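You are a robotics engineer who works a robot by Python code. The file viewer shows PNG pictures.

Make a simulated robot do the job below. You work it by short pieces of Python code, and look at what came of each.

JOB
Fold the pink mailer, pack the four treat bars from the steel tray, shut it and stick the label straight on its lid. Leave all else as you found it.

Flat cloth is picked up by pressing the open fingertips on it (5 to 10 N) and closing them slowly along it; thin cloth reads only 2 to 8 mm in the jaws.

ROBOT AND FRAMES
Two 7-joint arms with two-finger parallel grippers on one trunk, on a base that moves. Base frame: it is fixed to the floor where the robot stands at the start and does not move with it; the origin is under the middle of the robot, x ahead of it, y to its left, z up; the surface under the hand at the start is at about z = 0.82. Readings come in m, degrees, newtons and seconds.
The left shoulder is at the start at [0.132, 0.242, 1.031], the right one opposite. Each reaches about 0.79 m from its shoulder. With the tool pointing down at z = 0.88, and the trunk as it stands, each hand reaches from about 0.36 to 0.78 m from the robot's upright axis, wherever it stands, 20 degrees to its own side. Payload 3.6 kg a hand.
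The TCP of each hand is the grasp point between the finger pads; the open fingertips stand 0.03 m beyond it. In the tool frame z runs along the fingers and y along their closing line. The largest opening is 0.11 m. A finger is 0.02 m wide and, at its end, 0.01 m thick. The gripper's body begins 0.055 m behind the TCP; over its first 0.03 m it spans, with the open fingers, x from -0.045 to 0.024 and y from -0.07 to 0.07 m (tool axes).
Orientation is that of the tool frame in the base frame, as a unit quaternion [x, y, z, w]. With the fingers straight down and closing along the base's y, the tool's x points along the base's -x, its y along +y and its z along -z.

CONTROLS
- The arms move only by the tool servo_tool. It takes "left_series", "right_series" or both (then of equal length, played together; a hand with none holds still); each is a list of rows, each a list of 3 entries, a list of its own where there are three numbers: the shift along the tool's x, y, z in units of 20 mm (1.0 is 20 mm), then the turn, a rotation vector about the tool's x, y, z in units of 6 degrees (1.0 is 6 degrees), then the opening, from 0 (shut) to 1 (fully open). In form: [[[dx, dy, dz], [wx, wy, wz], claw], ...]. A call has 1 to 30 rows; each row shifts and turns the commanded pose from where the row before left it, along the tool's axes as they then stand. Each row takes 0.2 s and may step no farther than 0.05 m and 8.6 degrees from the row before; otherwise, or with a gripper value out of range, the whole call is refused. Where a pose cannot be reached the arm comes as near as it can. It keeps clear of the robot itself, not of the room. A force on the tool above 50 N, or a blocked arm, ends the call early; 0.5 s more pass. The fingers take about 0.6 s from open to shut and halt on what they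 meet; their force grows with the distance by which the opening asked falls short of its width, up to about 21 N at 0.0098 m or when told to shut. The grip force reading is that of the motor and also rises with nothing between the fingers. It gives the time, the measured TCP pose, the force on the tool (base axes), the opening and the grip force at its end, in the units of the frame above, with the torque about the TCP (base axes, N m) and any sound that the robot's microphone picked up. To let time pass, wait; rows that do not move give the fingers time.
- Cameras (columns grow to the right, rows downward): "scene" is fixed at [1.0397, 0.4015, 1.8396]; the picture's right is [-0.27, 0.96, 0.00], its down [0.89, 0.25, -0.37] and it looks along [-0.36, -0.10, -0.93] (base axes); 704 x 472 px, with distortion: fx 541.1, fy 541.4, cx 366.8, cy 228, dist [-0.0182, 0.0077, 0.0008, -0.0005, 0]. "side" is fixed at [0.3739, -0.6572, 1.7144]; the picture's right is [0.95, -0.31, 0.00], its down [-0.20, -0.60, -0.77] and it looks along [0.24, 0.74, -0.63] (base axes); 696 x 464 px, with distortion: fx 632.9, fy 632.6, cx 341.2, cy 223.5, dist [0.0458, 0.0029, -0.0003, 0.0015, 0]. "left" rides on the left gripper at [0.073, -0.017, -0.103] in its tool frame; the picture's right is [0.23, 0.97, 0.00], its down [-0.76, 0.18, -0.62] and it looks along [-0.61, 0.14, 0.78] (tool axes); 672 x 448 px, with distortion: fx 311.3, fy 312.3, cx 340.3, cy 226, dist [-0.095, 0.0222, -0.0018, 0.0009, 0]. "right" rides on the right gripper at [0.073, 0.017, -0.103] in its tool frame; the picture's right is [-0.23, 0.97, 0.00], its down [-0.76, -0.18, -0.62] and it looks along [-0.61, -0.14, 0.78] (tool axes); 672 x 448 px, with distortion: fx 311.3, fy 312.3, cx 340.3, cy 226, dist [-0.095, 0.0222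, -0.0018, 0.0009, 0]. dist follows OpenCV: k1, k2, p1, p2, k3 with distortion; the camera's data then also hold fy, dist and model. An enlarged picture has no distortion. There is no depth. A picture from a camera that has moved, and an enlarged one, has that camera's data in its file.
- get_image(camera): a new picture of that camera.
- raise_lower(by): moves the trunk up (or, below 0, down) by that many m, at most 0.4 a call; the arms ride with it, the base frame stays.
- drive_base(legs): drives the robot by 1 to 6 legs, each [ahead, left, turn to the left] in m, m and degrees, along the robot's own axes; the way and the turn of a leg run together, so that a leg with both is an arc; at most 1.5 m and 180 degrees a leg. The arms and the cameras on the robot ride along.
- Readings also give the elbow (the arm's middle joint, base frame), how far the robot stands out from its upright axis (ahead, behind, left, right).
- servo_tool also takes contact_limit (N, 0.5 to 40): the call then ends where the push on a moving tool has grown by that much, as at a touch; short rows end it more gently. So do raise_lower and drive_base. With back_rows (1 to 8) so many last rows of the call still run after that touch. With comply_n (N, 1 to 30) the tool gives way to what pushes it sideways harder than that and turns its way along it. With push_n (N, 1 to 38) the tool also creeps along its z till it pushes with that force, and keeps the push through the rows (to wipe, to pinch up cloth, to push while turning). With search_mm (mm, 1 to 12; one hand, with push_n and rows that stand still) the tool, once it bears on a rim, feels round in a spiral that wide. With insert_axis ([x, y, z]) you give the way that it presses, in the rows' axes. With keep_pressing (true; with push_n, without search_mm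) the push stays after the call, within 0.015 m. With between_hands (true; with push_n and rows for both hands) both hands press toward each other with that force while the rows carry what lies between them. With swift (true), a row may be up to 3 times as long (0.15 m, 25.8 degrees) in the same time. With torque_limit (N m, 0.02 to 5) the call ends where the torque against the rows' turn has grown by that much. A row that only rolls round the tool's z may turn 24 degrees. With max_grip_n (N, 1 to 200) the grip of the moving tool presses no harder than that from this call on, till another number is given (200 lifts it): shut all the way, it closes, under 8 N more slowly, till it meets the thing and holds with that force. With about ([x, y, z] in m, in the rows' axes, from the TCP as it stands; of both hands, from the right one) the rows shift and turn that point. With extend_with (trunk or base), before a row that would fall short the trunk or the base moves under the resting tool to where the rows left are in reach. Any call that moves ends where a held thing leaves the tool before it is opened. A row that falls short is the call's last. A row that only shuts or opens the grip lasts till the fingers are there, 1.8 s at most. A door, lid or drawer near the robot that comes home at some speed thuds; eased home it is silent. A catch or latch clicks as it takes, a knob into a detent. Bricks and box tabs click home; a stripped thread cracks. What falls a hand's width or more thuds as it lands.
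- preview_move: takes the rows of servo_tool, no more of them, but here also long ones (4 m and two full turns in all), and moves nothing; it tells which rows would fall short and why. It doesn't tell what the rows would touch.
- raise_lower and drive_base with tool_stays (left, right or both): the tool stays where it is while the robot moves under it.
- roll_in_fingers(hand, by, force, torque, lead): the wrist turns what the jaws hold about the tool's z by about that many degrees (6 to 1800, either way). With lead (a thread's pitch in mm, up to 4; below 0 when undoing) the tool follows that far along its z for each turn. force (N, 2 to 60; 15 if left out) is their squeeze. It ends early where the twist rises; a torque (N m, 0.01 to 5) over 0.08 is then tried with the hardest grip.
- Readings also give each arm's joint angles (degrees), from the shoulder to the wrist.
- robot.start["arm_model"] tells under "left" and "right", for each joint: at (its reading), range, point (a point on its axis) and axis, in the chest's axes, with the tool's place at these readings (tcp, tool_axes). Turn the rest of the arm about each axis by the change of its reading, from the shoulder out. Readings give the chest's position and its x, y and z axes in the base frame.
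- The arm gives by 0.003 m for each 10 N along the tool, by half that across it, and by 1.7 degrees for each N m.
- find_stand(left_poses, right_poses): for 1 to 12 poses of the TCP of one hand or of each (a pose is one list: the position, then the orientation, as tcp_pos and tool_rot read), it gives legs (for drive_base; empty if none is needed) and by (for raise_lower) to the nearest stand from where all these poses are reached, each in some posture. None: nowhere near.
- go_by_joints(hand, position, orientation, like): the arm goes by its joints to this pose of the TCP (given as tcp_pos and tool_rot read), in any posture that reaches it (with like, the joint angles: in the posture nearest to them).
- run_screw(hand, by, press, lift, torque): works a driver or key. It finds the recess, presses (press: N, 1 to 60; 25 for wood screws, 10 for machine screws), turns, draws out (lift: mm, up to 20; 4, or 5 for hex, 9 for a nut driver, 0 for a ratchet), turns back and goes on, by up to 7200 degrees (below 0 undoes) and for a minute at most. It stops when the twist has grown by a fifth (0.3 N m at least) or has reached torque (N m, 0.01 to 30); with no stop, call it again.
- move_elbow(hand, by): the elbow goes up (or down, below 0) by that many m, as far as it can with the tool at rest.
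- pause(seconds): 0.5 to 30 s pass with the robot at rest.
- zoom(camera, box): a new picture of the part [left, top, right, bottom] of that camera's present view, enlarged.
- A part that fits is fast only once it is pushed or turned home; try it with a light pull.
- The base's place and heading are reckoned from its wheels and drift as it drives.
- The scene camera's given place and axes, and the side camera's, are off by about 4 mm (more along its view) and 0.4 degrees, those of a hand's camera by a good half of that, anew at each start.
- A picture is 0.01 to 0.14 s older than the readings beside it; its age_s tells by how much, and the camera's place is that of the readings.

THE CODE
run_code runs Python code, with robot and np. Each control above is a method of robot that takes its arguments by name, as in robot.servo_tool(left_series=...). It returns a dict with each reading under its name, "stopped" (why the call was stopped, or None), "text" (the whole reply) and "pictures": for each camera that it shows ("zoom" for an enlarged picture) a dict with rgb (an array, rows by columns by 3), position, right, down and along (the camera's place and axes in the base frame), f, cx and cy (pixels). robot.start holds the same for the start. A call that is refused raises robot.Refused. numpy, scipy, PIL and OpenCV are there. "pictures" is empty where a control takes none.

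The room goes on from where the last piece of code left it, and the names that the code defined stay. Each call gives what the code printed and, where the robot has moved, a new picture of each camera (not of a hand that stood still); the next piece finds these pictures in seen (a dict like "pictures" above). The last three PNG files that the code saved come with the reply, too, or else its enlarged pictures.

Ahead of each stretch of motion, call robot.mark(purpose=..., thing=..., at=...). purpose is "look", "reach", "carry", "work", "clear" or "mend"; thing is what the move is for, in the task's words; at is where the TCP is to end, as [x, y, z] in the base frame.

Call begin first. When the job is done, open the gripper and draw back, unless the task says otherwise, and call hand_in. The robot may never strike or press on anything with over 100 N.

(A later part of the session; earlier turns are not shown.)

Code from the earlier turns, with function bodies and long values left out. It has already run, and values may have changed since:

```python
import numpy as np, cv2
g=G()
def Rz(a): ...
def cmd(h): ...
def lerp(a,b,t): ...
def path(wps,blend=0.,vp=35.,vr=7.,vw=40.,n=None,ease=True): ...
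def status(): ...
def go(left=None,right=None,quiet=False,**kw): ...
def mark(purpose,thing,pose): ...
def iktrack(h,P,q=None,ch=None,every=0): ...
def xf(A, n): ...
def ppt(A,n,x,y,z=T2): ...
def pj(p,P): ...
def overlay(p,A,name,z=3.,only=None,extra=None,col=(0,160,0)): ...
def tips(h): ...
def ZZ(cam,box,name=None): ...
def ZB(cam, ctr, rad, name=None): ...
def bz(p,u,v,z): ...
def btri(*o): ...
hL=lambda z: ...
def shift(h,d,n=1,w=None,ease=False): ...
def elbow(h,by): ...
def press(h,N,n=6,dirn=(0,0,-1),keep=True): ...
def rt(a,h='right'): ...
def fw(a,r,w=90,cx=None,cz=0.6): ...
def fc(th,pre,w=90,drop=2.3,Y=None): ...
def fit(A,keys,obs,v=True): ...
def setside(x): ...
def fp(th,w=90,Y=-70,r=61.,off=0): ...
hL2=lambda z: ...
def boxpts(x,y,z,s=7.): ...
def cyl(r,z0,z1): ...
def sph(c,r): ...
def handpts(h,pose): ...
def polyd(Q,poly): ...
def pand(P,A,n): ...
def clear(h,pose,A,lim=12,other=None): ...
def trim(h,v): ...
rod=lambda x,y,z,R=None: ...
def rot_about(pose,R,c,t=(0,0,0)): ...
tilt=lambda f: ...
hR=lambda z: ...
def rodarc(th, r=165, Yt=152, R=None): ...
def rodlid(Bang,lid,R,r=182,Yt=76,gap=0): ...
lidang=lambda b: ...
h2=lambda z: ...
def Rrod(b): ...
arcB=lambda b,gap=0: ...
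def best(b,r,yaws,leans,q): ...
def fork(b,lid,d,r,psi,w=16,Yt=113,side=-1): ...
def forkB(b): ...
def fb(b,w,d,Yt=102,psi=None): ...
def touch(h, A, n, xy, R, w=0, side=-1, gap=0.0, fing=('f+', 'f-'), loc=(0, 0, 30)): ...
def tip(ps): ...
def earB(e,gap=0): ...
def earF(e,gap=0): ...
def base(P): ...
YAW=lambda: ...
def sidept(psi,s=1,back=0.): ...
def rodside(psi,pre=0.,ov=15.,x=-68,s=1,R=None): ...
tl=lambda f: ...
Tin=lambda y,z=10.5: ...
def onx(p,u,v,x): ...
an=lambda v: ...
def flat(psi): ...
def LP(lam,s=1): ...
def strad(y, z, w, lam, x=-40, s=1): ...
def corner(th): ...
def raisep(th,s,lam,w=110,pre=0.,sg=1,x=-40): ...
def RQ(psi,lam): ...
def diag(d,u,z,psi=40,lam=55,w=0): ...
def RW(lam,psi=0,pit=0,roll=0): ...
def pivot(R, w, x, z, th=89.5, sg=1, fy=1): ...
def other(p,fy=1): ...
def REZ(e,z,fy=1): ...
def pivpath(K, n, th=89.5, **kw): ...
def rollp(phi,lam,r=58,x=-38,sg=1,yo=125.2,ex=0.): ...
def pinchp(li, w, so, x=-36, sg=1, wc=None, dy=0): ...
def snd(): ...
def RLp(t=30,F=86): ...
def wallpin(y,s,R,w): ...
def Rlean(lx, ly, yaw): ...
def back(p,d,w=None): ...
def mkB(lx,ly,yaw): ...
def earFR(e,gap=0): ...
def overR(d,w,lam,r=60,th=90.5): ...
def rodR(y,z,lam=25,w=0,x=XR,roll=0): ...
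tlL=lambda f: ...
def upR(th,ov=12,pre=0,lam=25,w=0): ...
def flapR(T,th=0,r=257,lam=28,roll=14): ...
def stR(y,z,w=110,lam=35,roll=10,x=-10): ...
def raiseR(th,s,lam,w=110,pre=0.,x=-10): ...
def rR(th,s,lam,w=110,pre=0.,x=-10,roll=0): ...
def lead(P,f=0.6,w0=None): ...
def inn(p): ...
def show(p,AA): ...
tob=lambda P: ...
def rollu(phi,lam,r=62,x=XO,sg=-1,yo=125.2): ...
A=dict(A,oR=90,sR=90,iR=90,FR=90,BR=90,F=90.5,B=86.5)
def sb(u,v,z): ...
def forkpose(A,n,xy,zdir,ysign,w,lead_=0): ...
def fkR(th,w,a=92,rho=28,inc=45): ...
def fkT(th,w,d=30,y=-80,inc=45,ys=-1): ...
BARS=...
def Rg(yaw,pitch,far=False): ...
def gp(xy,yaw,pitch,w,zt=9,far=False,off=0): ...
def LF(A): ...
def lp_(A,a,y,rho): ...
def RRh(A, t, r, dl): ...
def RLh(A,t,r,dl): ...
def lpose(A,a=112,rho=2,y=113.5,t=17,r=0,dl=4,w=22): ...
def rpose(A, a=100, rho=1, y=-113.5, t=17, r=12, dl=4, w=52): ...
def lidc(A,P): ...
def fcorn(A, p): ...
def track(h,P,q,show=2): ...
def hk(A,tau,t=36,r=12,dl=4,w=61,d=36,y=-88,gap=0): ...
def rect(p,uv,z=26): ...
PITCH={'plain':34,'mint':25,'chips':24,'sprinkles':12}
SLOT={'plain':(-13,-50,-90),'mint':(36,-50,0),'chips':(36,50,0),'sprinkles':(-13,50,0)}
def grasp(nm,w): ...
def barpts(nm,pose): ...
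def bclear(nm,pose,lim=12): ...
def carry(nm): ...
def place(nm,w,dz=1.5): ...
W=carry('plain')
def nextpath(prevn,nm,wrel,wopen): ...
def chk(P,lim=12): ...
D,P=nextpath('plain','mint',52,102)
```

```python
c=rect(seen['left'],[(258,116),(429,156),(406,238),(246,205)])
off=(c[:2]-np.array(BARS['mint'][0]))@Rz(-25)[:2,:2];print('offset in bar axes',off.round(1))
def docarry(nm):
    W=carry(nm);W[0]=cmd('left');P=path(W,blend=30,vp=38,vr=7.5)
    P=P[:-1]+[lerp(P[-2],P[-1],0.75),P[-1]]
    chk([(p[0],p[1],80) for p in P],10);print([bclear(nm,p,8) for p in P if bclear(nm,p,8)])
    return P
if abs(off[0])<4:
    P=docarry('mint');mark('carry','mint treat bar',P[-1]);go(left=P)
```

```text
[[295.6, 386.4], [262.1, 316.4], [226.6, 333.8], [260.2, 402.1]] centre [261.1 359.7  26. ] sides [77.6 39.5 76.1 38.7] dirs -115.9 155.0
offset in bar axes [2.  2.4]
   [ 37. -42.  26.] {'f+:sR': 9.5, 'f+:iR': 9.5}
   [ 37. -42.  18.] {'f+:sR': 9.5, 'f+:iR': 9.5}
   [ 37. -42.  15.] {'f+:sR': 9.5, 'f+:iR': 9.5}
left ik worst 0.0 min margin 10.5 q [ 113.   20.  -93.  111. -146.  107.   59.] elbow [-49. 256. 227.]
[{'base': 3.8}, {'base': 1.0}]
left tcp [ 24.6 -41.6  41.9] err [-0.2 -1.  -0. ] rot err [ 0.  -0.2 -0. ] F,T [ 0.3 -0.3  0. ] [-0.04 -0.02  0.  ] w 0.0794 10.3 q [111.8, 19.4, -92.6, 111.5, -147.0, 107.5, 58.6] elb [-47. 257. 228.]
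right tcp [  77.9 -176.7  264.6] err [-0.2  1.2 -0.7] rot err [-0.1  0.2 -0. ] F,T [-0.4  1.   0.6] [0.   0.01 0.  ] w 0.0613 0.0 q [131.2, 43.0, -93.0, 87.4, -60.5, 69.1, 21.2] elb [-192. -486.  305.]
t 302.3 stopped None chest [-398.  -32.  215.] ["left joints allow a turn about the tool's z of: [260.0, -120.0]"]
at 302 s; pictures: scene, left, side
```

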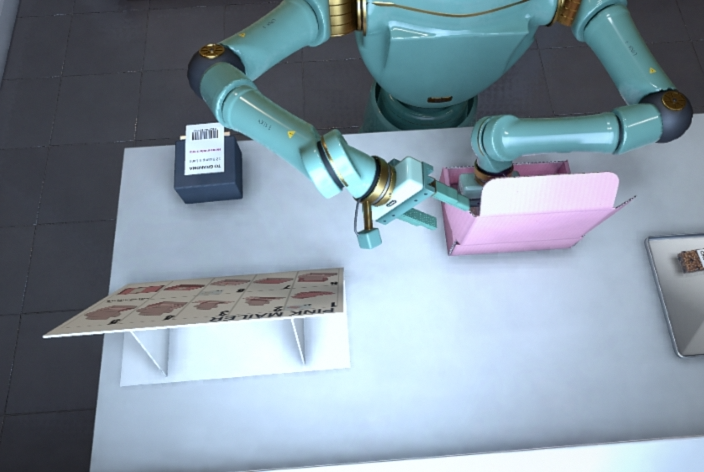

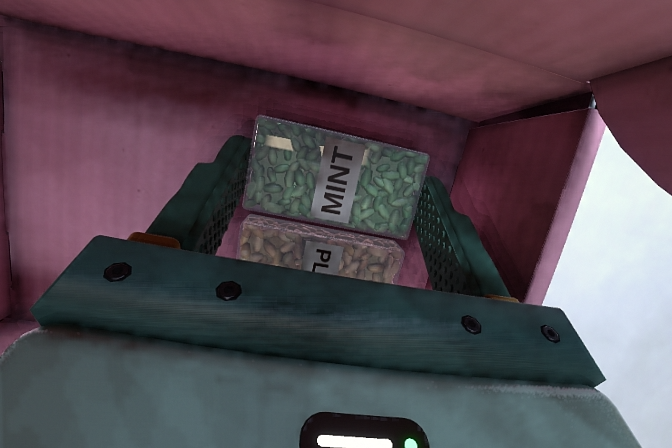

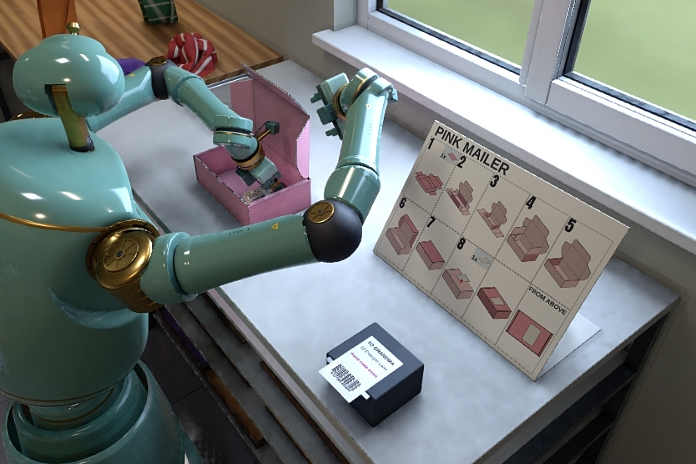

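```python
BARS['chips']=((163.5,369.5),-0.9,79)
D,P=nextpath('mint','chips',86,94)
G_=grasp('chips',94);c=cmd('left');D=(c[0]+[0,0,-0.6],c[1],86);x,y,_=SLOT['mint']
ov=lambda bx,by,dz,R,w:(D[0]+YAW()@[bx-x,by-y,dz],R,w)
pre=(G_[0]+[-16,0,44],G_[1],94)
P=path([D,ov(x-5,y,28,D[1],86),ov(-16,y+10,90,D[1],86),ov(-22,245,90,lerp(D,G_,0.5)[1],94),pre],blend=28,vp=38,vr=7.5)
chk(P,10)
mark('clear','mint treat bar',D);go(left=[D],quiet=True)
mark('reach','chips treat bar',G_);go(left=P)
pl=ZZ('left',[100,0,520,280],'l0.png')
```

```text
[ 34. -41.  34.] {'f+:BR': 9.6, 'f+:sR': 6.6, 'f+:iR': 6.6}
left ik worst 0.0 min margin 8.5 q [ 117.   73.  -92.   96. -124.   86.    4.] elbow [-212.  484.  226.]
left tcp [136.9 369.2  84.5] err [ 0.7 -0.5  0.2] rot err [ 0.3 -0.1 -0.3] F,T [0.6 0.3 0.1] [0.02 0.01 0.01] w 0.0943 0.1 q [111.6, 72.5, -85.6, 96.1, -126.9, 88.5, 2.8] elb [-211.  483.  217.]
right tcp [  77.9 -176.7  264.7] err [-0.2  1.2 -0.6] rot err [-0.1  0.2 -0. ] F,T [ 0.7  0.7 -0.6] [-0.    0.01  0.01] w 0.0613 0.1 q [131.2, 43.0, -93.0, 87.4, -60.5, 69.1, 21.2] elb [-192. -486.  305.]
t 306.9 stopped None chest [-398.  -32.  215.] ["left joints allow a turn about the tool's z of: [180.0, -170.0]"]
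at 307 s; pictures: scene, left, side, l0.png
```

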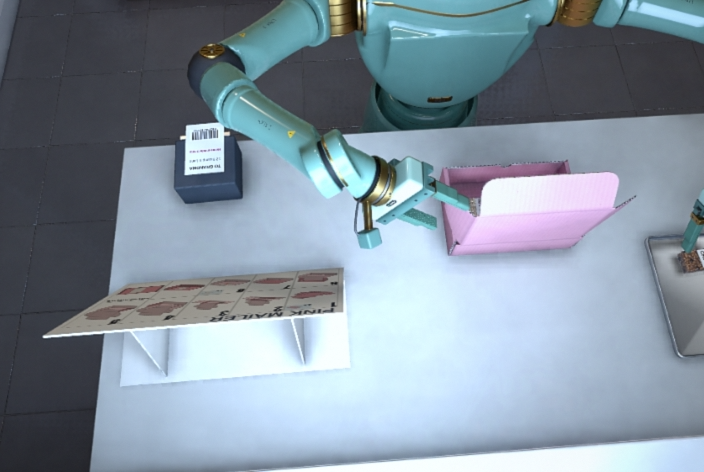

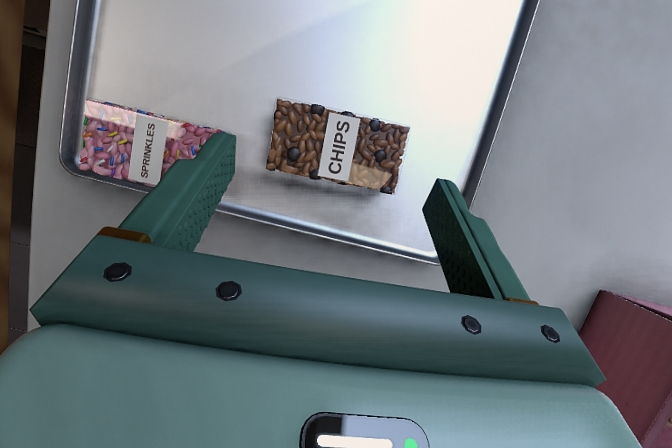

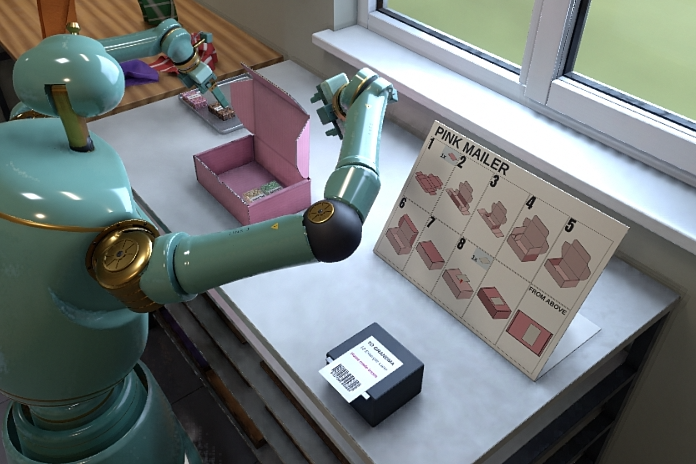

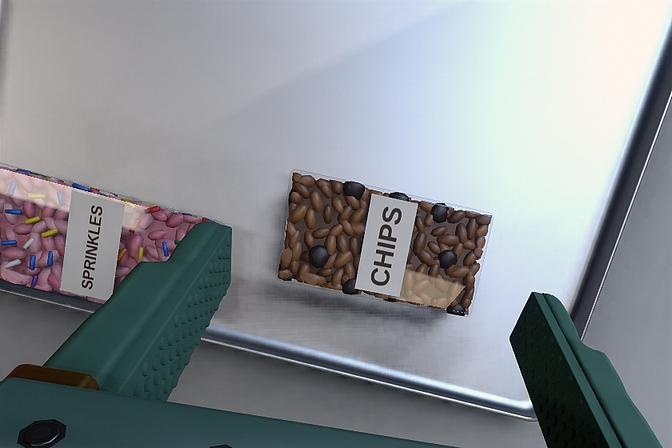

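```python
rect(pl,[(292,170),(493,215),(468,316),(278,277)])
p2=ZZ('left',[45,70,255,210],'l1.png')
```

```text
[[185.8, 409.9], [185.2, 332.0], [145.0, 332.9], [146.6, 409.6]] centre [165.6 371.1  26. ] sides [77.9 40.2 76.7 39.2] dirs -90.8 179.6
at 307 s; pictures: l1.png
```

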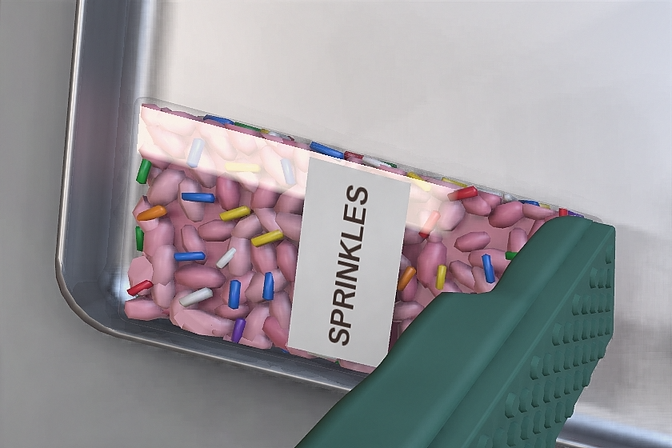

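```python
for nm,uv,z in(('far-left top',(138,101),26),('near-left top',(123,316),26),('far-right top',(583,217),26),('label',(309,156),26),('label',(410,181),26),('label',(387,370),26),('label',(287,346),26),
 ('rim left outer',(73,50),15),('rim left outer',(58,240),15),('rim left inner',(82,50),15),('rim left inner',(67,240),15),('floor edge',(140,50),2),('rim front outer',(150,348),15),('rim front outer',(330,395),15)):
    print(nm,bz(p2,*uv,z))
```

```text
far-left top [167.3 513.4  26. ]
near-left top [128.2 515.7  26. ]
far-right top [162.3 434.9  26. ]
label [163.7 484.4  26. ]
label [162.7 466.6  26. ]
label [126.4 468.5  26. ]
label [127.8 486.9  26. ]
rim left outer [174.7 532.3  15. ]
rim left outer [139.1 535.2  15. ]
rim left inner [175.  530.7  15. ]
rim left inner [139.4 533.6  15. ]
floor edge [178.4 529.8   2. ]
rim front outer [120.8 518.5  15. ]
rim front outer [117.2 484.2  15. ]
at 307 s; pictures: none, as the robot has not moved
```

```python
BARS['chips']=((164.3,369.3),-0.7,79);BARS['sprinkles']=((144.5,474.6),-3.4,79)
G_=grasp('chips',93);G_=(G_[0]+[0,0,0.8],G_[1],93)
P=path([cmd('left'),(G_[0]+[-6,0,22],G_[1],93),G_],blend=10,n=4)
mark('reach','chips treat bar',G_)
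go(left=P+[(G_[0],G_[1],0)],max_grip_n=10)
```

```text
left tcp [153.8 368.5  41.1] err [ 0.9 -0.9 -0. ] rot err [0.4 0.  0.1] F,T [-0.4 -0.1  0.3] [-0.02 -0.01  0.02] w 0.0794 10.1 q [107.0, 69.8, -88.0, 92.3, -126.0, 80.4, 6.5] elb [-199.  475.  207.]
right tcp [  78.  -176.6  264.5] err [-0.   1.3 -0.8] rot err [-0.1  0.3  0. ] F,T [0.1 0.4 0.3] [-0.03  0.03  0.  ] w 0.0613 0.0 q [130.9, 43.0, -93.1, 87.4, -60.5, 69.0, 21.0] elb [-191. -486.  304.]
t 309.8 stopped None chest [-399.  -31.  218.] ["left joints allow a turn about the tool's z of: [180.0, -170.0]"]
at 310 s; pictures: scene, left, side
```

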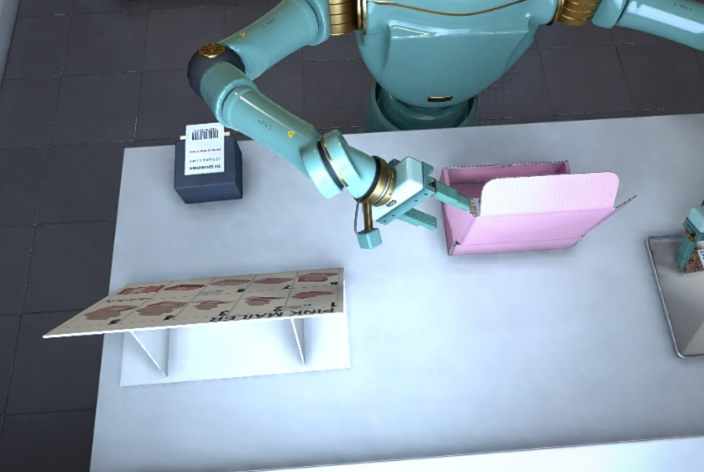

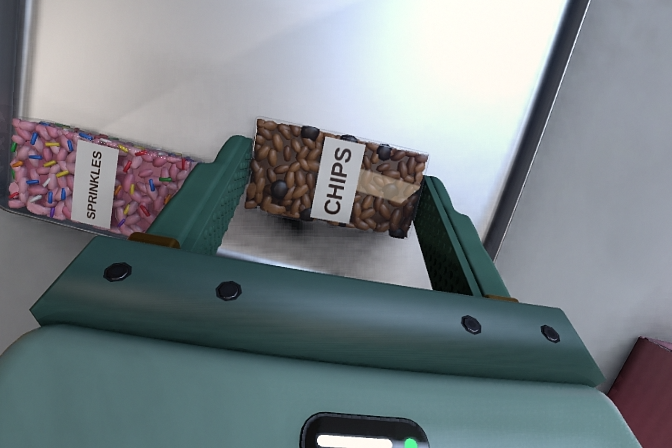

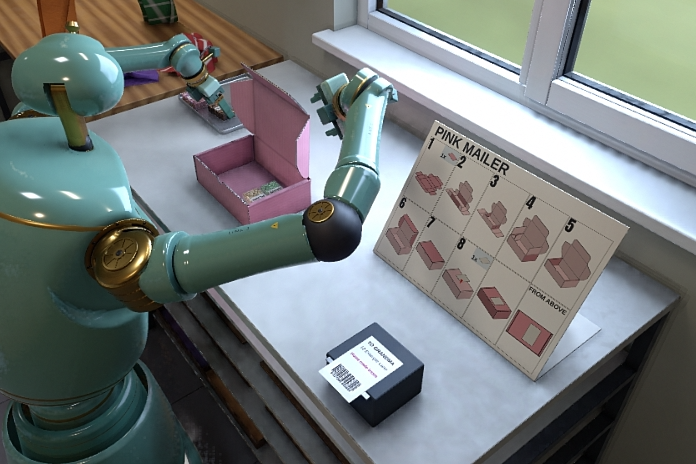

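```python
P=docarry('chips');mark('carry','chips treat bar',P[-1]);go(left=P)
```

```text
[40. 59. 49.] {'f-:sL': 8.5, 'f-:iL': 8.5}
   [47. 58. 26.] {'f-:sL': 9.5, 'f-:iL': 9.5}
   [47. 58. 18.] {'f-:sL': 9.5, 'f-:iL': 9.5}
   [47. 58. 15.] {'f-:sL': 9.5, 'f-:iL': 9.5}
left ik worst 0.0 min margin 9.4 q [ 113.   38.  -95.  123. -145.  101.   55.] elbow [-82. 354. 231.]
[{'base': 3.7}, {'base': 1.0}]
left tcp [33.5 56.8 40.5] err [-0.1 -2.2 -1.3] rot err [ 0.5 -0.1  0.2] F,T [-0.9 -0.8 -0.6] [-0.01  0.02  0.  ] w 0.0794 10.3 q [110.2, 38.1, -91.9, 122.4, -148.1, 104.8, 52.4] elb [-81. 350. 217.]
right tcp [  78.1 -176.8  264.5] err [ 0.   1.1 -0.8] rot err [-0.1  0.2 -0. ] F,T [-0.3  0.   0. ] [-0.01 -0.    0.03] w 0.0613 0.1 q [130.8, 43.0, -93.1, 87.4, -60.5, 68.9, 21.0] elb [-191. -486.  304.]
t 313.4 stopped None chest [-399.  -31.  218.] ["left joints allow a turn about the tool's z of: [260.0, -130.0]"]
at 313 s; pictures: scene, left, side
```

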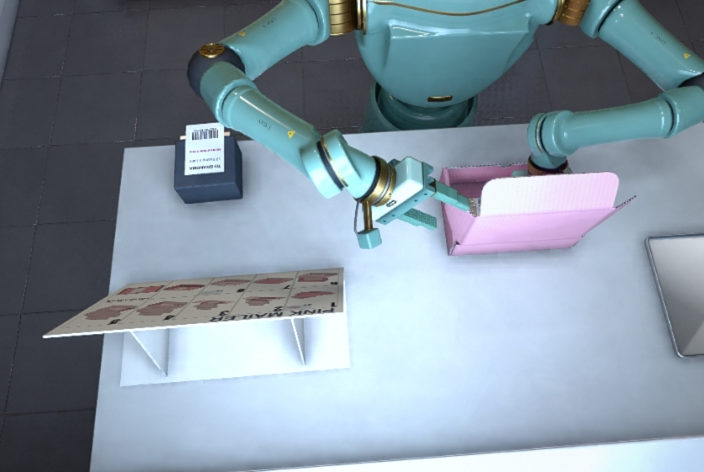

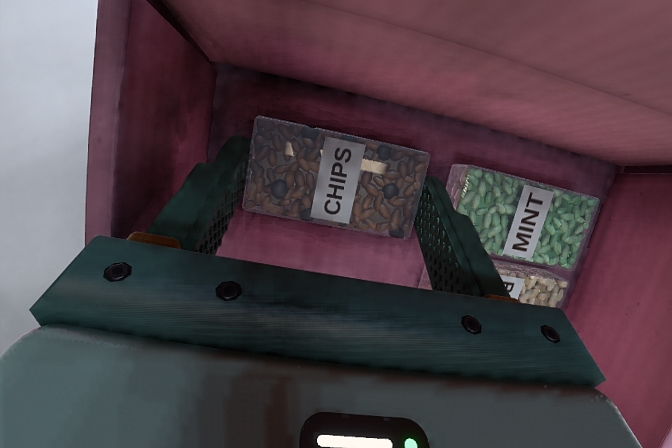

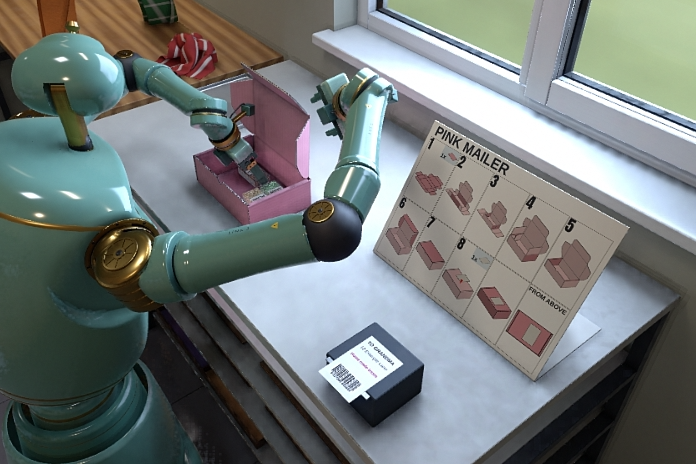

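```python
ZT={'sprinkles':16.};PITCH['sprinkles']=18
def grasp(nm,w): xy,yw,L_=BARS[nm];return gp(xy,yw,PITCH[nm],w,zt=ZT.get(nm,9),far=True,off=1.5 if nm in ZT else 0)
def place(nm,w,dz=0.8):
    x,y,yw=SLOT[nm];c=base((x,y,0));p=gp(c[:2],A['yaw']+yw,PITCH[nm],w,zt=ZT.get(nm,9),far=True,off=1.5 if nm in ZT else 0);return (p[0]+[0,0,dz],p[1],w)
G_=grasp('sprinkles',91);c=cmd('left');D=(c[0]+[0,0,-0.6],c[1],85.5);x,y,_=SLOT['chips']
ov=lambda bx,by,dz,R,w:(D[0]+YAW()@[bx-x,by-y,dz],R,w)
pre=(G_[0]+[-10,-2,46],G_[1],91)
P=path([D,ov(x-5,y,28,D[1],85.5),ov(-16,y+3,92,D[1],85.5),ov(-24,250,90,lerp(D,G_,0.3)[1],91),pre,G_],blend=24,vp=38,vr=7.5)
P=P[:-1]+[lerp(P[-2],P[-1],0.75),P[-1]]
chk(P,10);print([tip(p).tolist() for p in P[-6:]])
mark('clear','chips treat bar',D);go(left=[D],quiet=True)
mark('reach','sprinkles treat bar',G_);go(left=P+[(G_[0],G_[1],0)],max_grip_n=10)
```

```text
[43. 58. 35.] {'f-:BL': 9.7, 'f-:sL': 6.7, 'f-:iL': 6.7}
left ik worst 0.0 min margin 9.0 q [ 113.   73.  -93.   74. -116.   87.  -22.] elbow [-212.  485.  220.]
[[98.0, 412.0, 76.0], [117.0, 444.0, 70.0], [136.0, 471.0, 55.0], [143.0, 474.0, 30.0], [145.0, 474.0, 22.0], [145.0, 475.0, 19.0]]
left tcp [135.7 473.4  48.8] err [-0.4 -1.7  1.2] rot err [-0.  -0.2  0.2] F,T [0.5 0.4 0.8] [-0.02 -0.02  0.  ] w 0.0793 10.7 q [110.4, 72.8, -88.9, 74.8, -117.9, 89.5, -22.1] elb [-214.  484.  213.]
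right tcp [  77.8 -176.5  264.6] err [-0.2  1.3 -0.7] rot err [-0.1  0.3  0. ] F,T [ 0.2  0.2 -0.2] [-0.01  0.04  0.  ] w 0.0613 0.0 q [131.0, 43.0, -93.1, 87.4, -60.5, 69.0, 21.1] elb [-191. -486.  304.]
t 319.1 stopped None chest [-398.  -32.  215.] ["left joints allow a turn about the tool's z of: [150.0, -200.0]"]
at 319 s; pictures: scene, left, side
```

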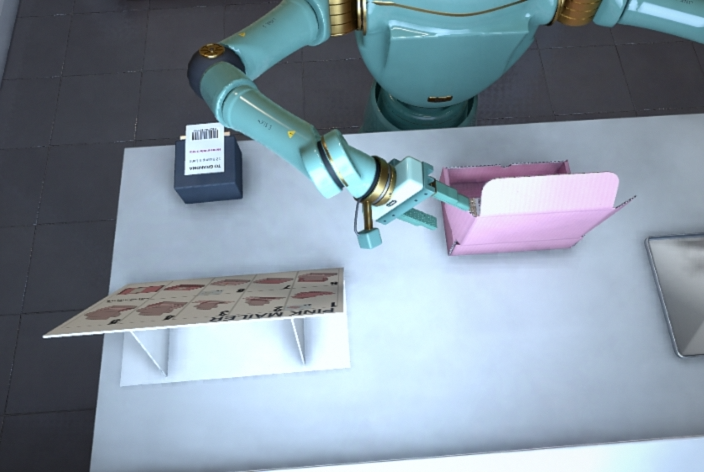

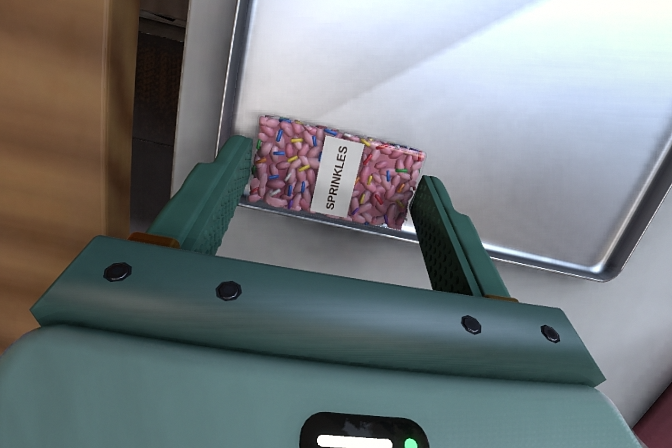

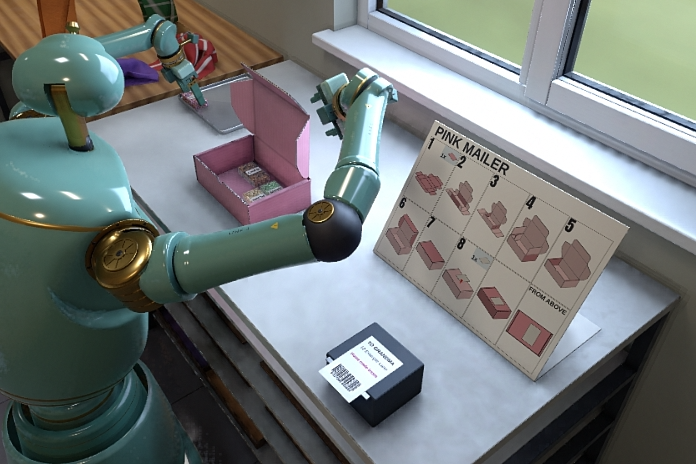

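```python
nm='sprinkles';c=cmd('left');D=place(nm,0);x,y,_=SLOT[nm]
ov=lambda bx,by,dz,R:(D[0]+YAW()@[bx-x,by-y,dz],R,0)
W=[c,(c[0]+[0,-2,52],c[1],0),ov(-30,245,96,lerp(c,D,0.8)[1]),ov(-28,y+8,94,D[1]),ov(x-1,y+1,30,D[1]),(D[0]+[0,1,0],D[1],0)]
P=path(W,blend=26,vp=36,vr=7.5);P=P[:-1]+[lerp(P[-2],P[-1],0.75),P[-1]]
chk([(p[0],p[1],80) for p in P],14);bc=[bclear(nm,p,10) for p in P if bclear(nm,p,10)];print(bc)
worst=min(min([v for k,v in clear('left',(p[0],p[1],80),A,14).items() if 'tray' not in k and 'table' not in k and 'base' not in k]+[99]) for p in P)
print(worst)
if worst>6: mark('carry','sprinkles treat bar',P[-1]);go(left=P)
```

```text
[-5. 65. 55.] {'f-:sL': 9.3, 'f-:iL': 9.3}
   [-3. 63. 30.] {'f-:FL': 11.5, 'f-:sL': 8.5, 'f-:iL': 8.5}
   [-3. 63. 23.] {'f-:FL': 11.5, 'f-:sL': 8.5, 'f-:iL': 8.5}
   [-3. 63. 20.] {'f-:FL': 11.5, 'f-:sL': 8.5, 'f-:iL': 8.5, 'body:F': 12.0}
left ik worst 0.0 min margin 13.7 q [ 111.   40.  -89.  127. -140.  110.   52.] elbow [-84. 359. 223.]
[{'base': 2.9}, {'base': 0.3}]
8.5
left tcp [-12.   64.1  47.2] err [ 0.3 -0.2 -1.2] rot err [0.  0.  0.3] F,T [-0.3 -0.3 -0.4] [-0.01  0.03  0.04] w 0.0793 10.0 q [111.7, 39.1, -88.8, 127.4, -139.8, 110.4, 52.6] elb [-80. 356. 222.]
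right tcp [  77.9 -176.7  264.7] err [-0.2  1.2 -0.6] rot err [-0.1  0.2 -0. ] F,T [ 0.3 -0.6 -1.3] [ 0.03 -0.03  0.01] w 0.0613 0.2 q [131.5, 43.0, -93.0, 87.4, -60.5, 69.3, 21.3] elb [-192. -485.  302.]
t 323.2 stopped None chest [-398.  -31.  213.] ["left joints allow a turn about the tool's z of: [250.0, -140.0]"]
at 323 s; pictures: scene, left, side
```

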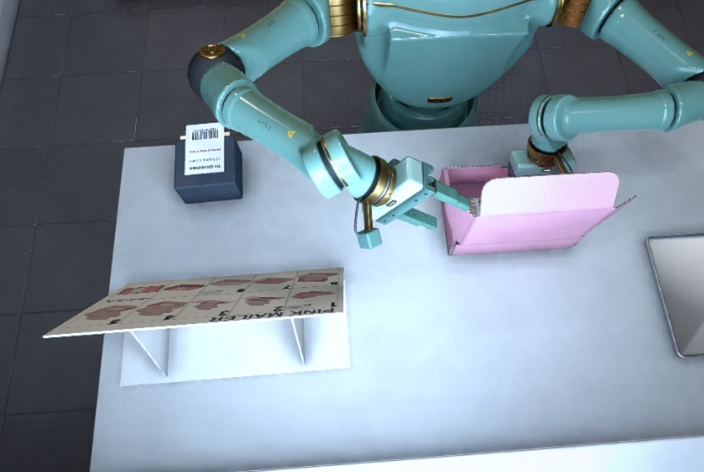

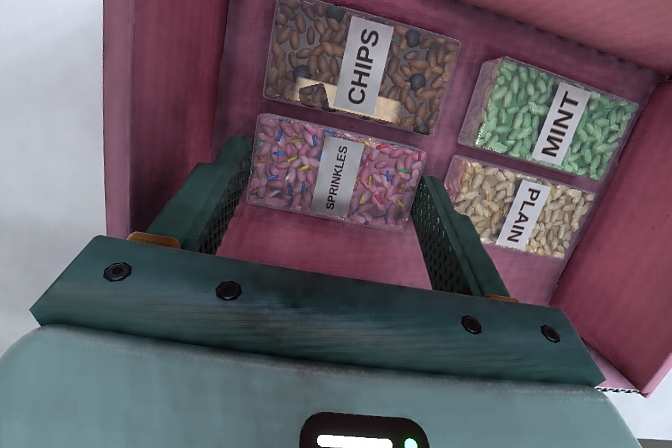

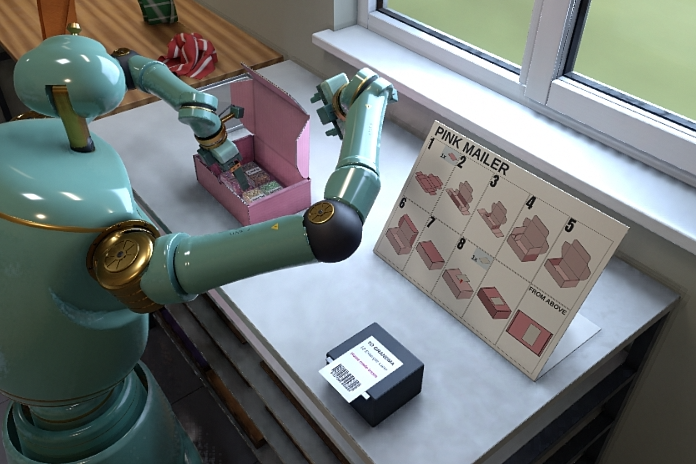

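```python
LPAR=dict(a=108,rho=3,t=20,r=-22,dl=4,w=18)
def lcorner(p,A):
    s=1 if (LF(A)[1][:,2]@p[1][:,1])>0 else -1
    return p[0]+p[1]@[10,s*(p[2]/2+11),30]
def lfold(A,th,gap=0):
    F_=lpose(A,**LPAR);c=lcorner(F_,A);R9,t9=xf(dict(A,dL=94),'dL');f=R9.T@(c-t9)
    return (F_[0]-c+ppt(dict(A,dL=th),'dL',f[0],f[1],f[2]-gap),F_[1],F_[2]),f
print('flat contact',lfold(A,94)[1].round(1))
for th,gap in((28,12),(28,0),(50,0),(70,0),(85,0),(94,0)):
    p=lfold(A,th,gap)[0];print(th,tip(p),clear('left',p,dict(A,dL=th),12))
HP_=dict(d=33,y=-86.5,w=61)
for tau,t,gap in((40,37,10),(40,37,0),(70,37,0),(101,37,0),(101,30,0),(101,24,0)):
    p=hk(A,tau,t=t,gap=gap,**HP_);print(tau,t,fcorn(A,p).tolist(),clear('right',p,dict(A,tuck=tau),8))
c=cmd('left');D=(c[0]+[0,0,-0.4],c[1],85.5);x,y,_=SLOT['sprinkles']
L0=lfold(A,28,12)[0];preL=(L0[0]+YAW()@[12,42,0],L0[1],18)
ov=lambda bx,by,dz,R,w:(D[0]+YAW()@[bx-x,by-y,dz],R,w)
mL=(base((-10,245,165)),lerp(D,L0,0.55)[1],30)
PL=path([D,ov(x-2,y,28,D[1],85.5),ov(-30,y+3,84,D[1],85.5),mL,preL,L0],blend=26,vp=36,vr=7.5)
for p in PL: print(tip(p),clear('left',p,A,14))
q=iktrack('left',PL,every=3)
def lrot(A0,l):
    pr_=dict(LPAR);pr_['dl']=np.interp(l,[30,42],[4,-10]);wr=np.interp(l,[0,38,68],[-22,16,0]);pr_['r']=wr-l
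    return lpose(dict(A0,lid=l),**pr_)
q=iktrack('left',[lfold(A,t)[0] for t in(28,50,70,94)]+[lrot(A,l) for l in np.linspace(1,76,16)],q,every=3)
for l in(40,60,70,73,76): print(l,clear('left',lrot(A,l),dict(A,lid=l,dL=90,dR=90,tuck=100),12))
```

```text
flat contact [274.4 147.3  -0.2]
28 [118. 156. 179.] {'f+:dL': 8.6}
28 [107. 151. 179.] {'f+:dL': -1.4}
50 [ 95. 144. 180.] {'f+:dL': 0.2}
70 [ 88. 134. 180.] {'f+:dL': 0.2, 'f-:dL': 11.7}
85 [ 85. 126. 180.] {'f+:dL': 0.2, 'f-:lid': 5.7, 'f-:dL': 4.6}
94 [ 84. 120. 180.] {'f+:dL': 0.2, 'f-:lid': 0.3, 'f-:dL': 0.2}
40 37 [[190.5, -87.9, -7.1], [186.4, -86.5, 12.4], [140.5, -127.0, -15.0], [136.4, -125.7, 4.5]] {}
40 37 [[184.1, -87.9, 0.5], [179.9, -86.5, 20.1], [134.1, -127.0, -7.4], [129.9, -125.7, 12.1]] {'f+:dR': 4.6, 'f-:tuck': -0.0}
70 37 [[170.6, -87.9, 11.0], [166.4, -86.5, 30.5], [120.6, -127.0, 3.1], [116.4, -125.7, 22.6]] {'f+:dR': -0.5, 'f-:tuck': -0.0}
101 37 [[153.0, -87.9, 13.2], [148.9, -86.5, 32.7], [103.0, -127.0, 5.3], [98.9, -125.7, 24.8]] {'f+:dR': -1.4, 'f-:tuck': -0.0}
101 30 [[153.0, -87.9, 13.2], [148.9, -86.5, 32.7], [98.8, -120.6, 3.9], [94.7, -119.2, 23.4]] {'f+:lid': 7.9, 'f+:dR': -1.5, 'f-:tuck': -0.0}
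101 24 [[153.0, -87.9, 13.2], [148.9, -86.5, 32.7], [95.8, -114.7, 2.9], [91.7, -113.3, 22.4]] {'f+:lid': 2.4, 'f+:dR': -1.5, 'f-:tuck': -0.0}
[-4. 64. 38.] {'f-:FL': 8.7, 'f-:oL': 12.7, 'f-:sL': 5.7, 'f-:iL': 5.7}
[-11.  66.  72.] {'f-:FL': 12.5, 'f-:sL': 9.4, 'f-:iL': 9.4}
[-16.  77. 102.] {}
[-10. 101. 111.] {}
[ -3. 125. 116.] {}
[  3. 150. 122.] {}
[  9. 174. 128.] {}
[ 15. 199. 134.] {}
[ 22. 221. 141.] {}
[ 35. 229. 147.] {}
[ 53. 224. 153.] {}
[ 73. 217. 159.] {}
[ 93. 210. 166.] {}
[112. 203. 172.] {}
[128. 189. 178.] {}
[122. 165. 179.] {}
[118. 156. 179.] {'f+:dL': 8.6}
   0 [ 114.   39.  -88.  127. -137.  112.   51.] 0.0 0.0 elb [-85. 359. 233.]
   3 [ 118.   53.  -77.  131. -125.  109.   37.] 0.0 0.0 elb [-129.  417.  250.]
   6 [ 108.   76.  -68.  126. -102.   87.    5.] 0.0 0.0 elb [-228.  492.  217.]
   9 [102.  82. -67. 107. -77.  84. -37.] 0.0 0.0 elb [-258.  504.  211.]
   12 [101.  66. -67.  81. -67.  97. -68.] 0.0 0.0 elb [-181.  466.  198.]
   15 [101.  51. -68.  63. -66. 109. -86.] 0.0 0.0 elb [-123.  414.  191.]
left ik worst 0.0 min margin 13.1 q [101.  52. -67.  66. -65. 106. -83.] elbow [-124.  415.  189.]
   0 [ 99.  54. -66.  70. -63. 103. -80.] 0.0 0.0 elb [-132.  423.  186.]
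   3 [ 97.  56. -64.  81. -60.  94. -72.] 0.0 0.0 elb [-141.  432.  180.]
   6 [ 93.  61. -61.  90. -58.  86. -76.] 0.0 0.0 elb [-164.  451.  175.]
   9 [ 87.  68. -58. 102. -55.  74. -85.] 0.0 0.0 elb [-199.  475.  170.]
   12 [  89.   67.  -59.  102.  -62.   85. -100.] 0.0 0.0 elb [-193.  472.  173.]
   15 [ 88.  70. -61. 106. -63.  85. -93.] 0.0 0.0 elb [-204.  478.  175.]
   18 [ 86.  72. -62. 110. -63.  81. -86.] 0.0 0.0 elb [-217.  485.  174.]
left ik worst 0.0 min margin 33.1 q [ 85.  73. -63. 111. -63.  79. -86.] elbow [-222.  488.  174.]
40 {'f+:dL': 3.1, 'f-:lid': -0.2, 'f-:dL': -0.3}
60 {'f+:dL': 2.5, 'f-:lid': -0.5, 'f-:dL': -0.5}
70 {'f+:lid': 10.1, 'f+:tuck': 11.9, 'f+:dL': 1.5, 'f-:lid': 0.3, 'f-:dL': -0.3}
73 {'f+:lid': 8.9, 'f+:tuck': 11.5, 'f+:dL': 1.3, 'f-:lid': 0.5, 'f-:dL': -0.3}
76 {'f+:lid': 7.7, 'f+:tuck': 11.1, 'f+:dL': 1.1, 'f-:lid': 0.7, 'f-:oL': 10.6, 'f-:sL': 10.6, 'f-:dL': -0.2}
at 323 s; pictures: none, as the robot has not moved
```

```python
H0=hk(A,40,t=37,gap=10,**HP_)
PR=[cmd('right')]*9+path([cmd('right'),H0],n=len(PL)-9)
print([clear('right',p,A,8) for p in PR[9:]])
mark('clear','sprinkles treat bar',D);go(left=[D],quiet=True,max_grip_n=200)
mark('reach','dust flaps and tuck of the mailer lid',L0);go(left=PL,right=PR)
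```

```text
[{}, {}, {}, {}, {}, {}, {}, {}]
left tcp [121.8 182.7 189.3] err [-1.1 -1.1  0.9] rot err [ 0.1 -0.3 -0.1] F,T [0.2 0.  0.2] [ 0.   -0.01 -0.01] w 0.0181 0.1 q [101.4, 52.5, -68.2, 66.9, -63.5, 105.1, -82.5] elb [-125.  418.  188.]
right tcp [  79.5 -126.4  253.6] err [-1.4  0.2 -2.2] rot err [ 0.1  0.2 -0.1] F,T [-0.1  0.3  0.5] [ 0.   -0.02  0.01] w 0.0613 0.1 q [131.2, 37.5, -93.3, 89.5, -62.8, 61.9, 29.5] elb [-174. -463.  309.]
t 327.7 stopped None chest [-398.  -31.  213.] ["left joints allow a turn about the tool's z of: [90.0, -270.0]", "right joints allow a turn about the tool's z of: [180.0, -200.0]"]
at 328 s; pictures: scene, right, left, side
```

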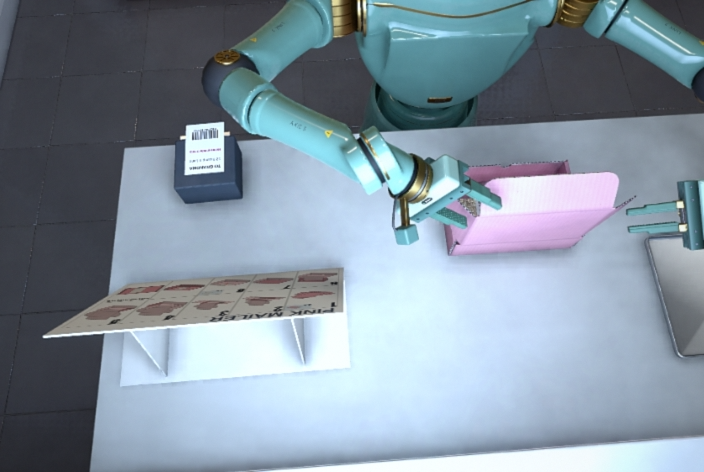

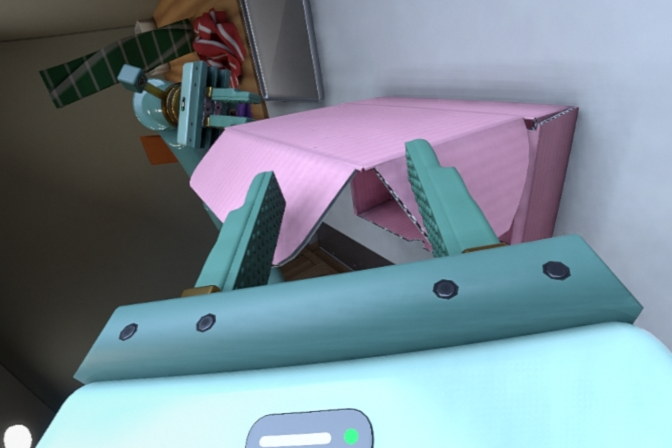

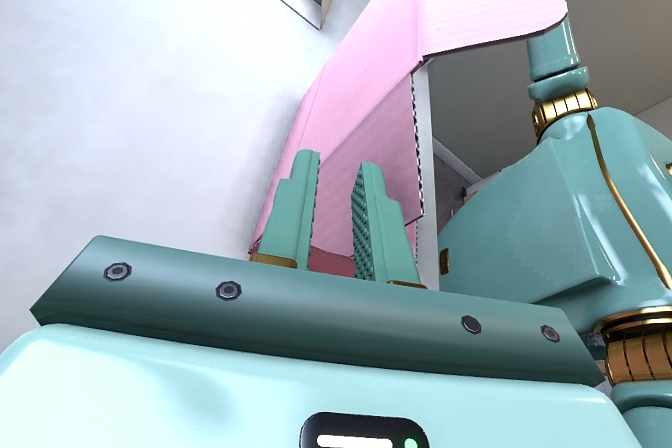

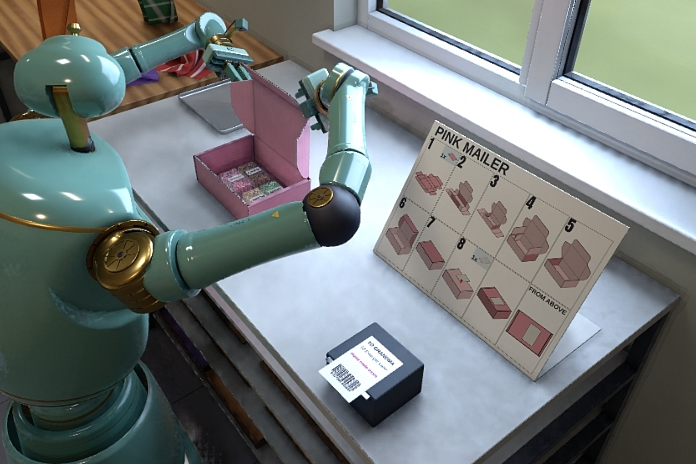

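```python
pr=ZZ('right',[170,40,590,320],'r0.png');pl=ZZ('left',[200,0,620,280],'l0.png');ps=ZB('scene',(50,10,170),160,'s0.png')
on=['dR','lid','tuck','dL','B']
overlay(pr,A,'o1.png',z=1.5,only=on,extra=tips('right'))
overlay(pl,A,'o2.png',z=1.5,only=on,extra=tips('left'))
overlay(ps,A,'o3.png',z=1.5,only=on,extra=np.vstack([tips('left'),tips('right')]))
```

```text
at 328 s; pictures: o1.png, o2.png, o3.png
```

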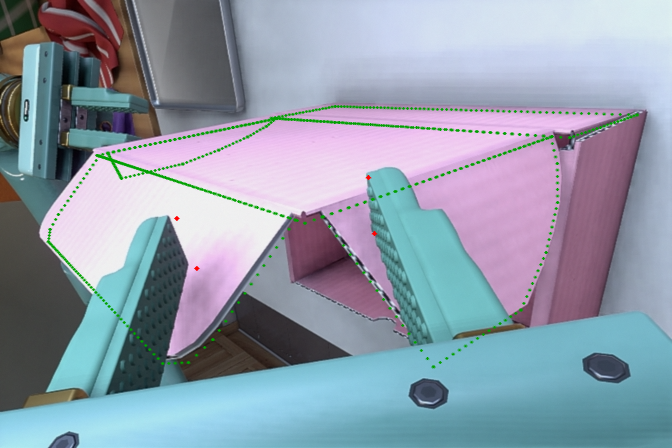

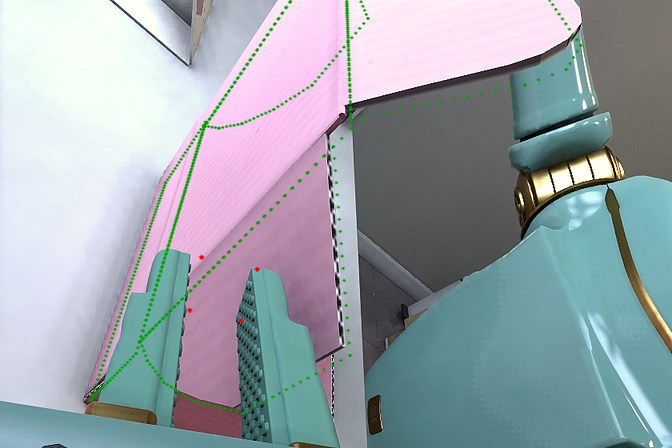

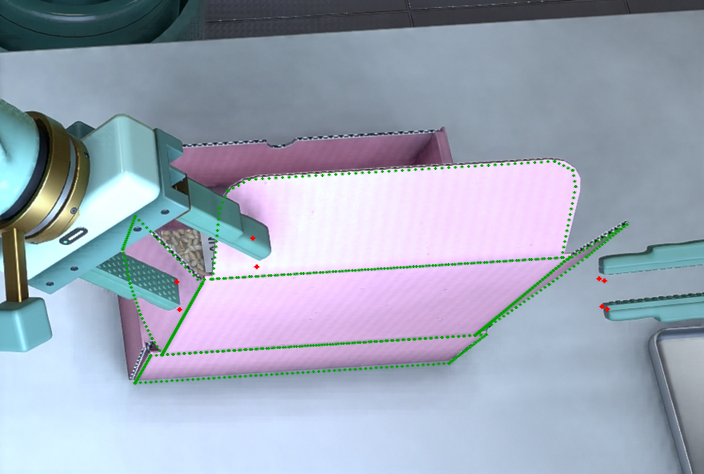

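```python
A['lid']=0.5
trim('right',(-1.4,0.2,-2.0));trim('left',(-1.1,-1.1,0.9))
PR=path([cmd('right')]+[hk(A,t,t=37,**HP_) for t in np.linspace(40,100,13)],vp=6)
PL=path([cmd('left'),lfold(A,28,2)[0]],n=len(PR))
print(len(PR))
mark('work','tuck of the mailer lid',PR[-1]);go(left=PL,right=PR,contact_limit=15)
pr=ZZ('right',[170,40,590,320],'r0.png');overlay(pr,dict(A,tuck=100),'o1.png',z=1.5,only=on,extra=tips('right'))
```

```text
9
left tcp [114.3 180.4 189.2] err [0.  0.5 0.4] rot err [ 0.2 -0.1  0.2] F,T [-0.3 -0.2  0.4] [-0.01 -0.03  0.02] w 0.0181 0.2 q [100.7, 53.6, -67.8, 69.5, -62.8, 103.5, -80.7] elb [-130.  424.  186.]
right tcp [  60.9 -125.1  221.4] err [ 1.1 -0.5  1.5] rot err [ 0.6  0.2 -0.3] F,T [ 0.4 -1.6  4. ] [0.19 0.06 0.02] w 0.0618 1.2 q [128.6, 41.1, -94.2, 97.5, -64.3, 56.0, 33.8] elb [-181. -479.  293.]
t 330.1 stopped None chest [-398.  -32.  213.] ["left joints allow a turn about the tool's z of: [90.0, -280.0]", "right joints allow a turn about the tool's z of: [180.0, -210.0]"]
at 330 s; pictures: scene, right, left, side, r0.png, o1.png
```

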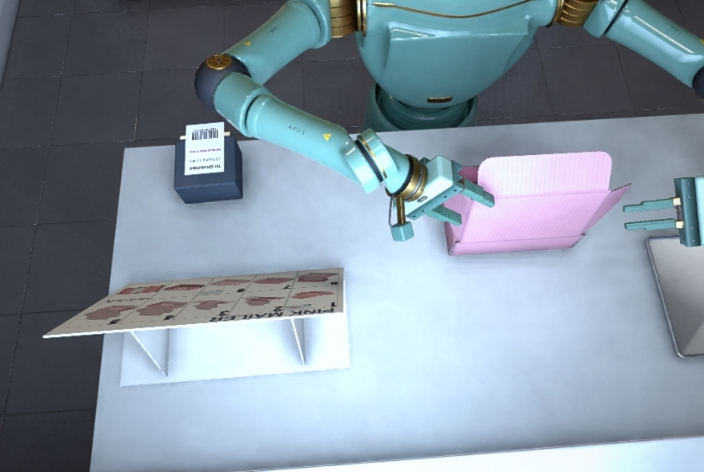

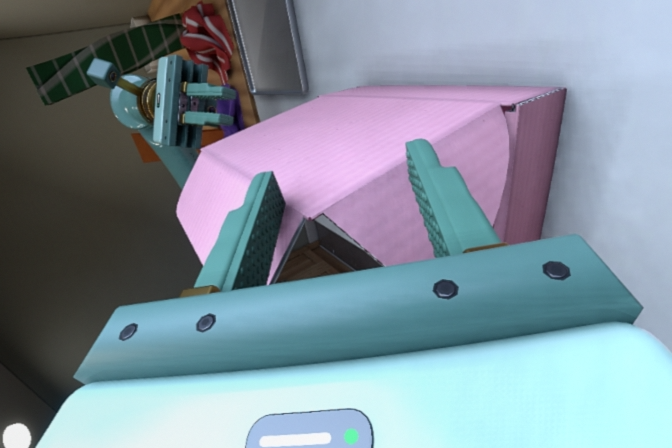

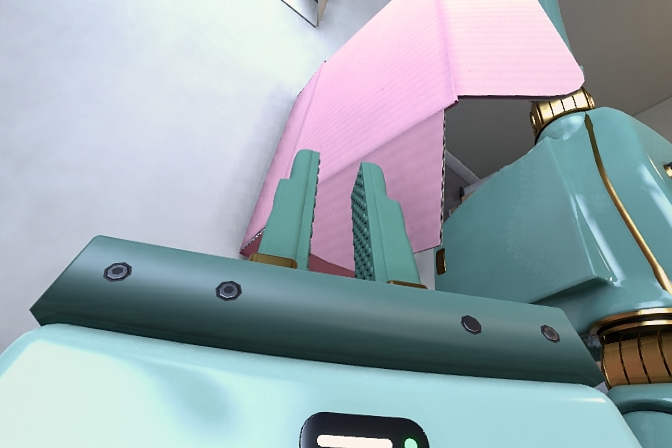

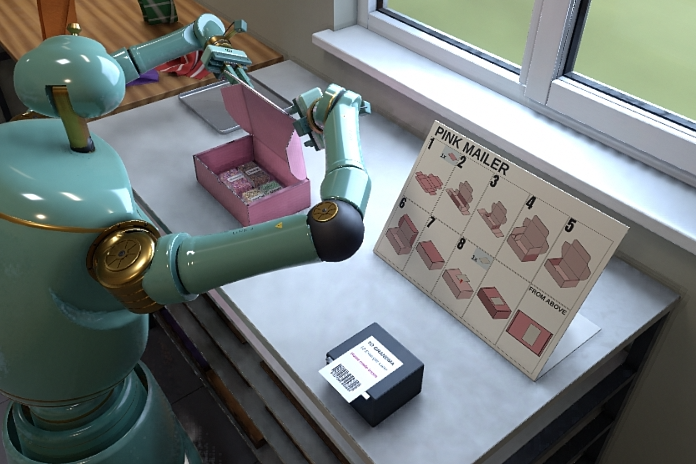

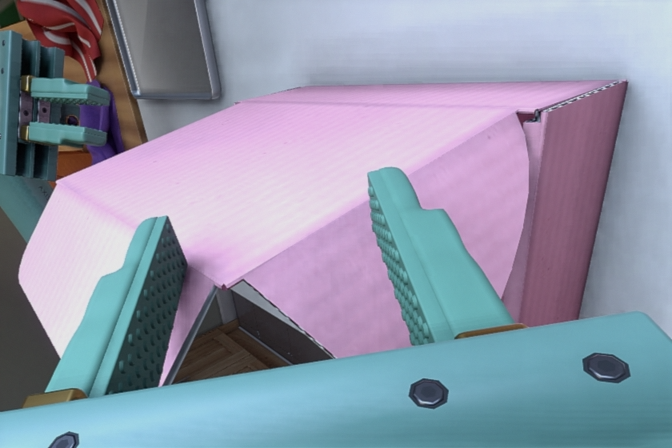

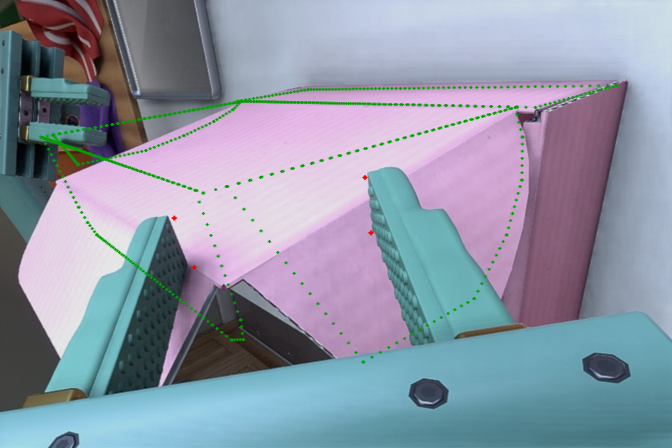

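```python
r=robot.pause(seconds=1.0);g.last=r;status()
ps=ZB('scene',(40,10,170),160,'s0.png');pl=ZZ('left',[200,0,620,280],'l0.png');pd=ZB('side',(40,10,150),150,'s1.png')
```

```text
left tcp [114.4 180.5 189.1] err [0.1 0.6 0.3] rot err [ 0.2 -0.1  0.2] F,T [-0.8  0.   0. ] [ 0.    0.01 -0.01] w 0.0181 0.0 q [100.6, 53.6, -67.8, 69.5, -62.8, 103.5, -80.7] elb [-130.  424.  186.]
right tcp [  60.9 -125.1  221.4] err [ 1.1 -0.5  1.5] rot err [ 0.6  0.2 -0.3] F,T [ 0.5 -1.6  5. ] [0.18 0.03 0.  ] w 0.0618 1.6 q [128.6, 41.1, -94.2, 97.5, -64.3, 56.0, 33.7] elb [-181. -479.  293.]
t 331.1 stopped None chest [-398.  -32.  213.] []
at 331 s; pictures: scene, side, s0.png, l0.png, s1.png
```

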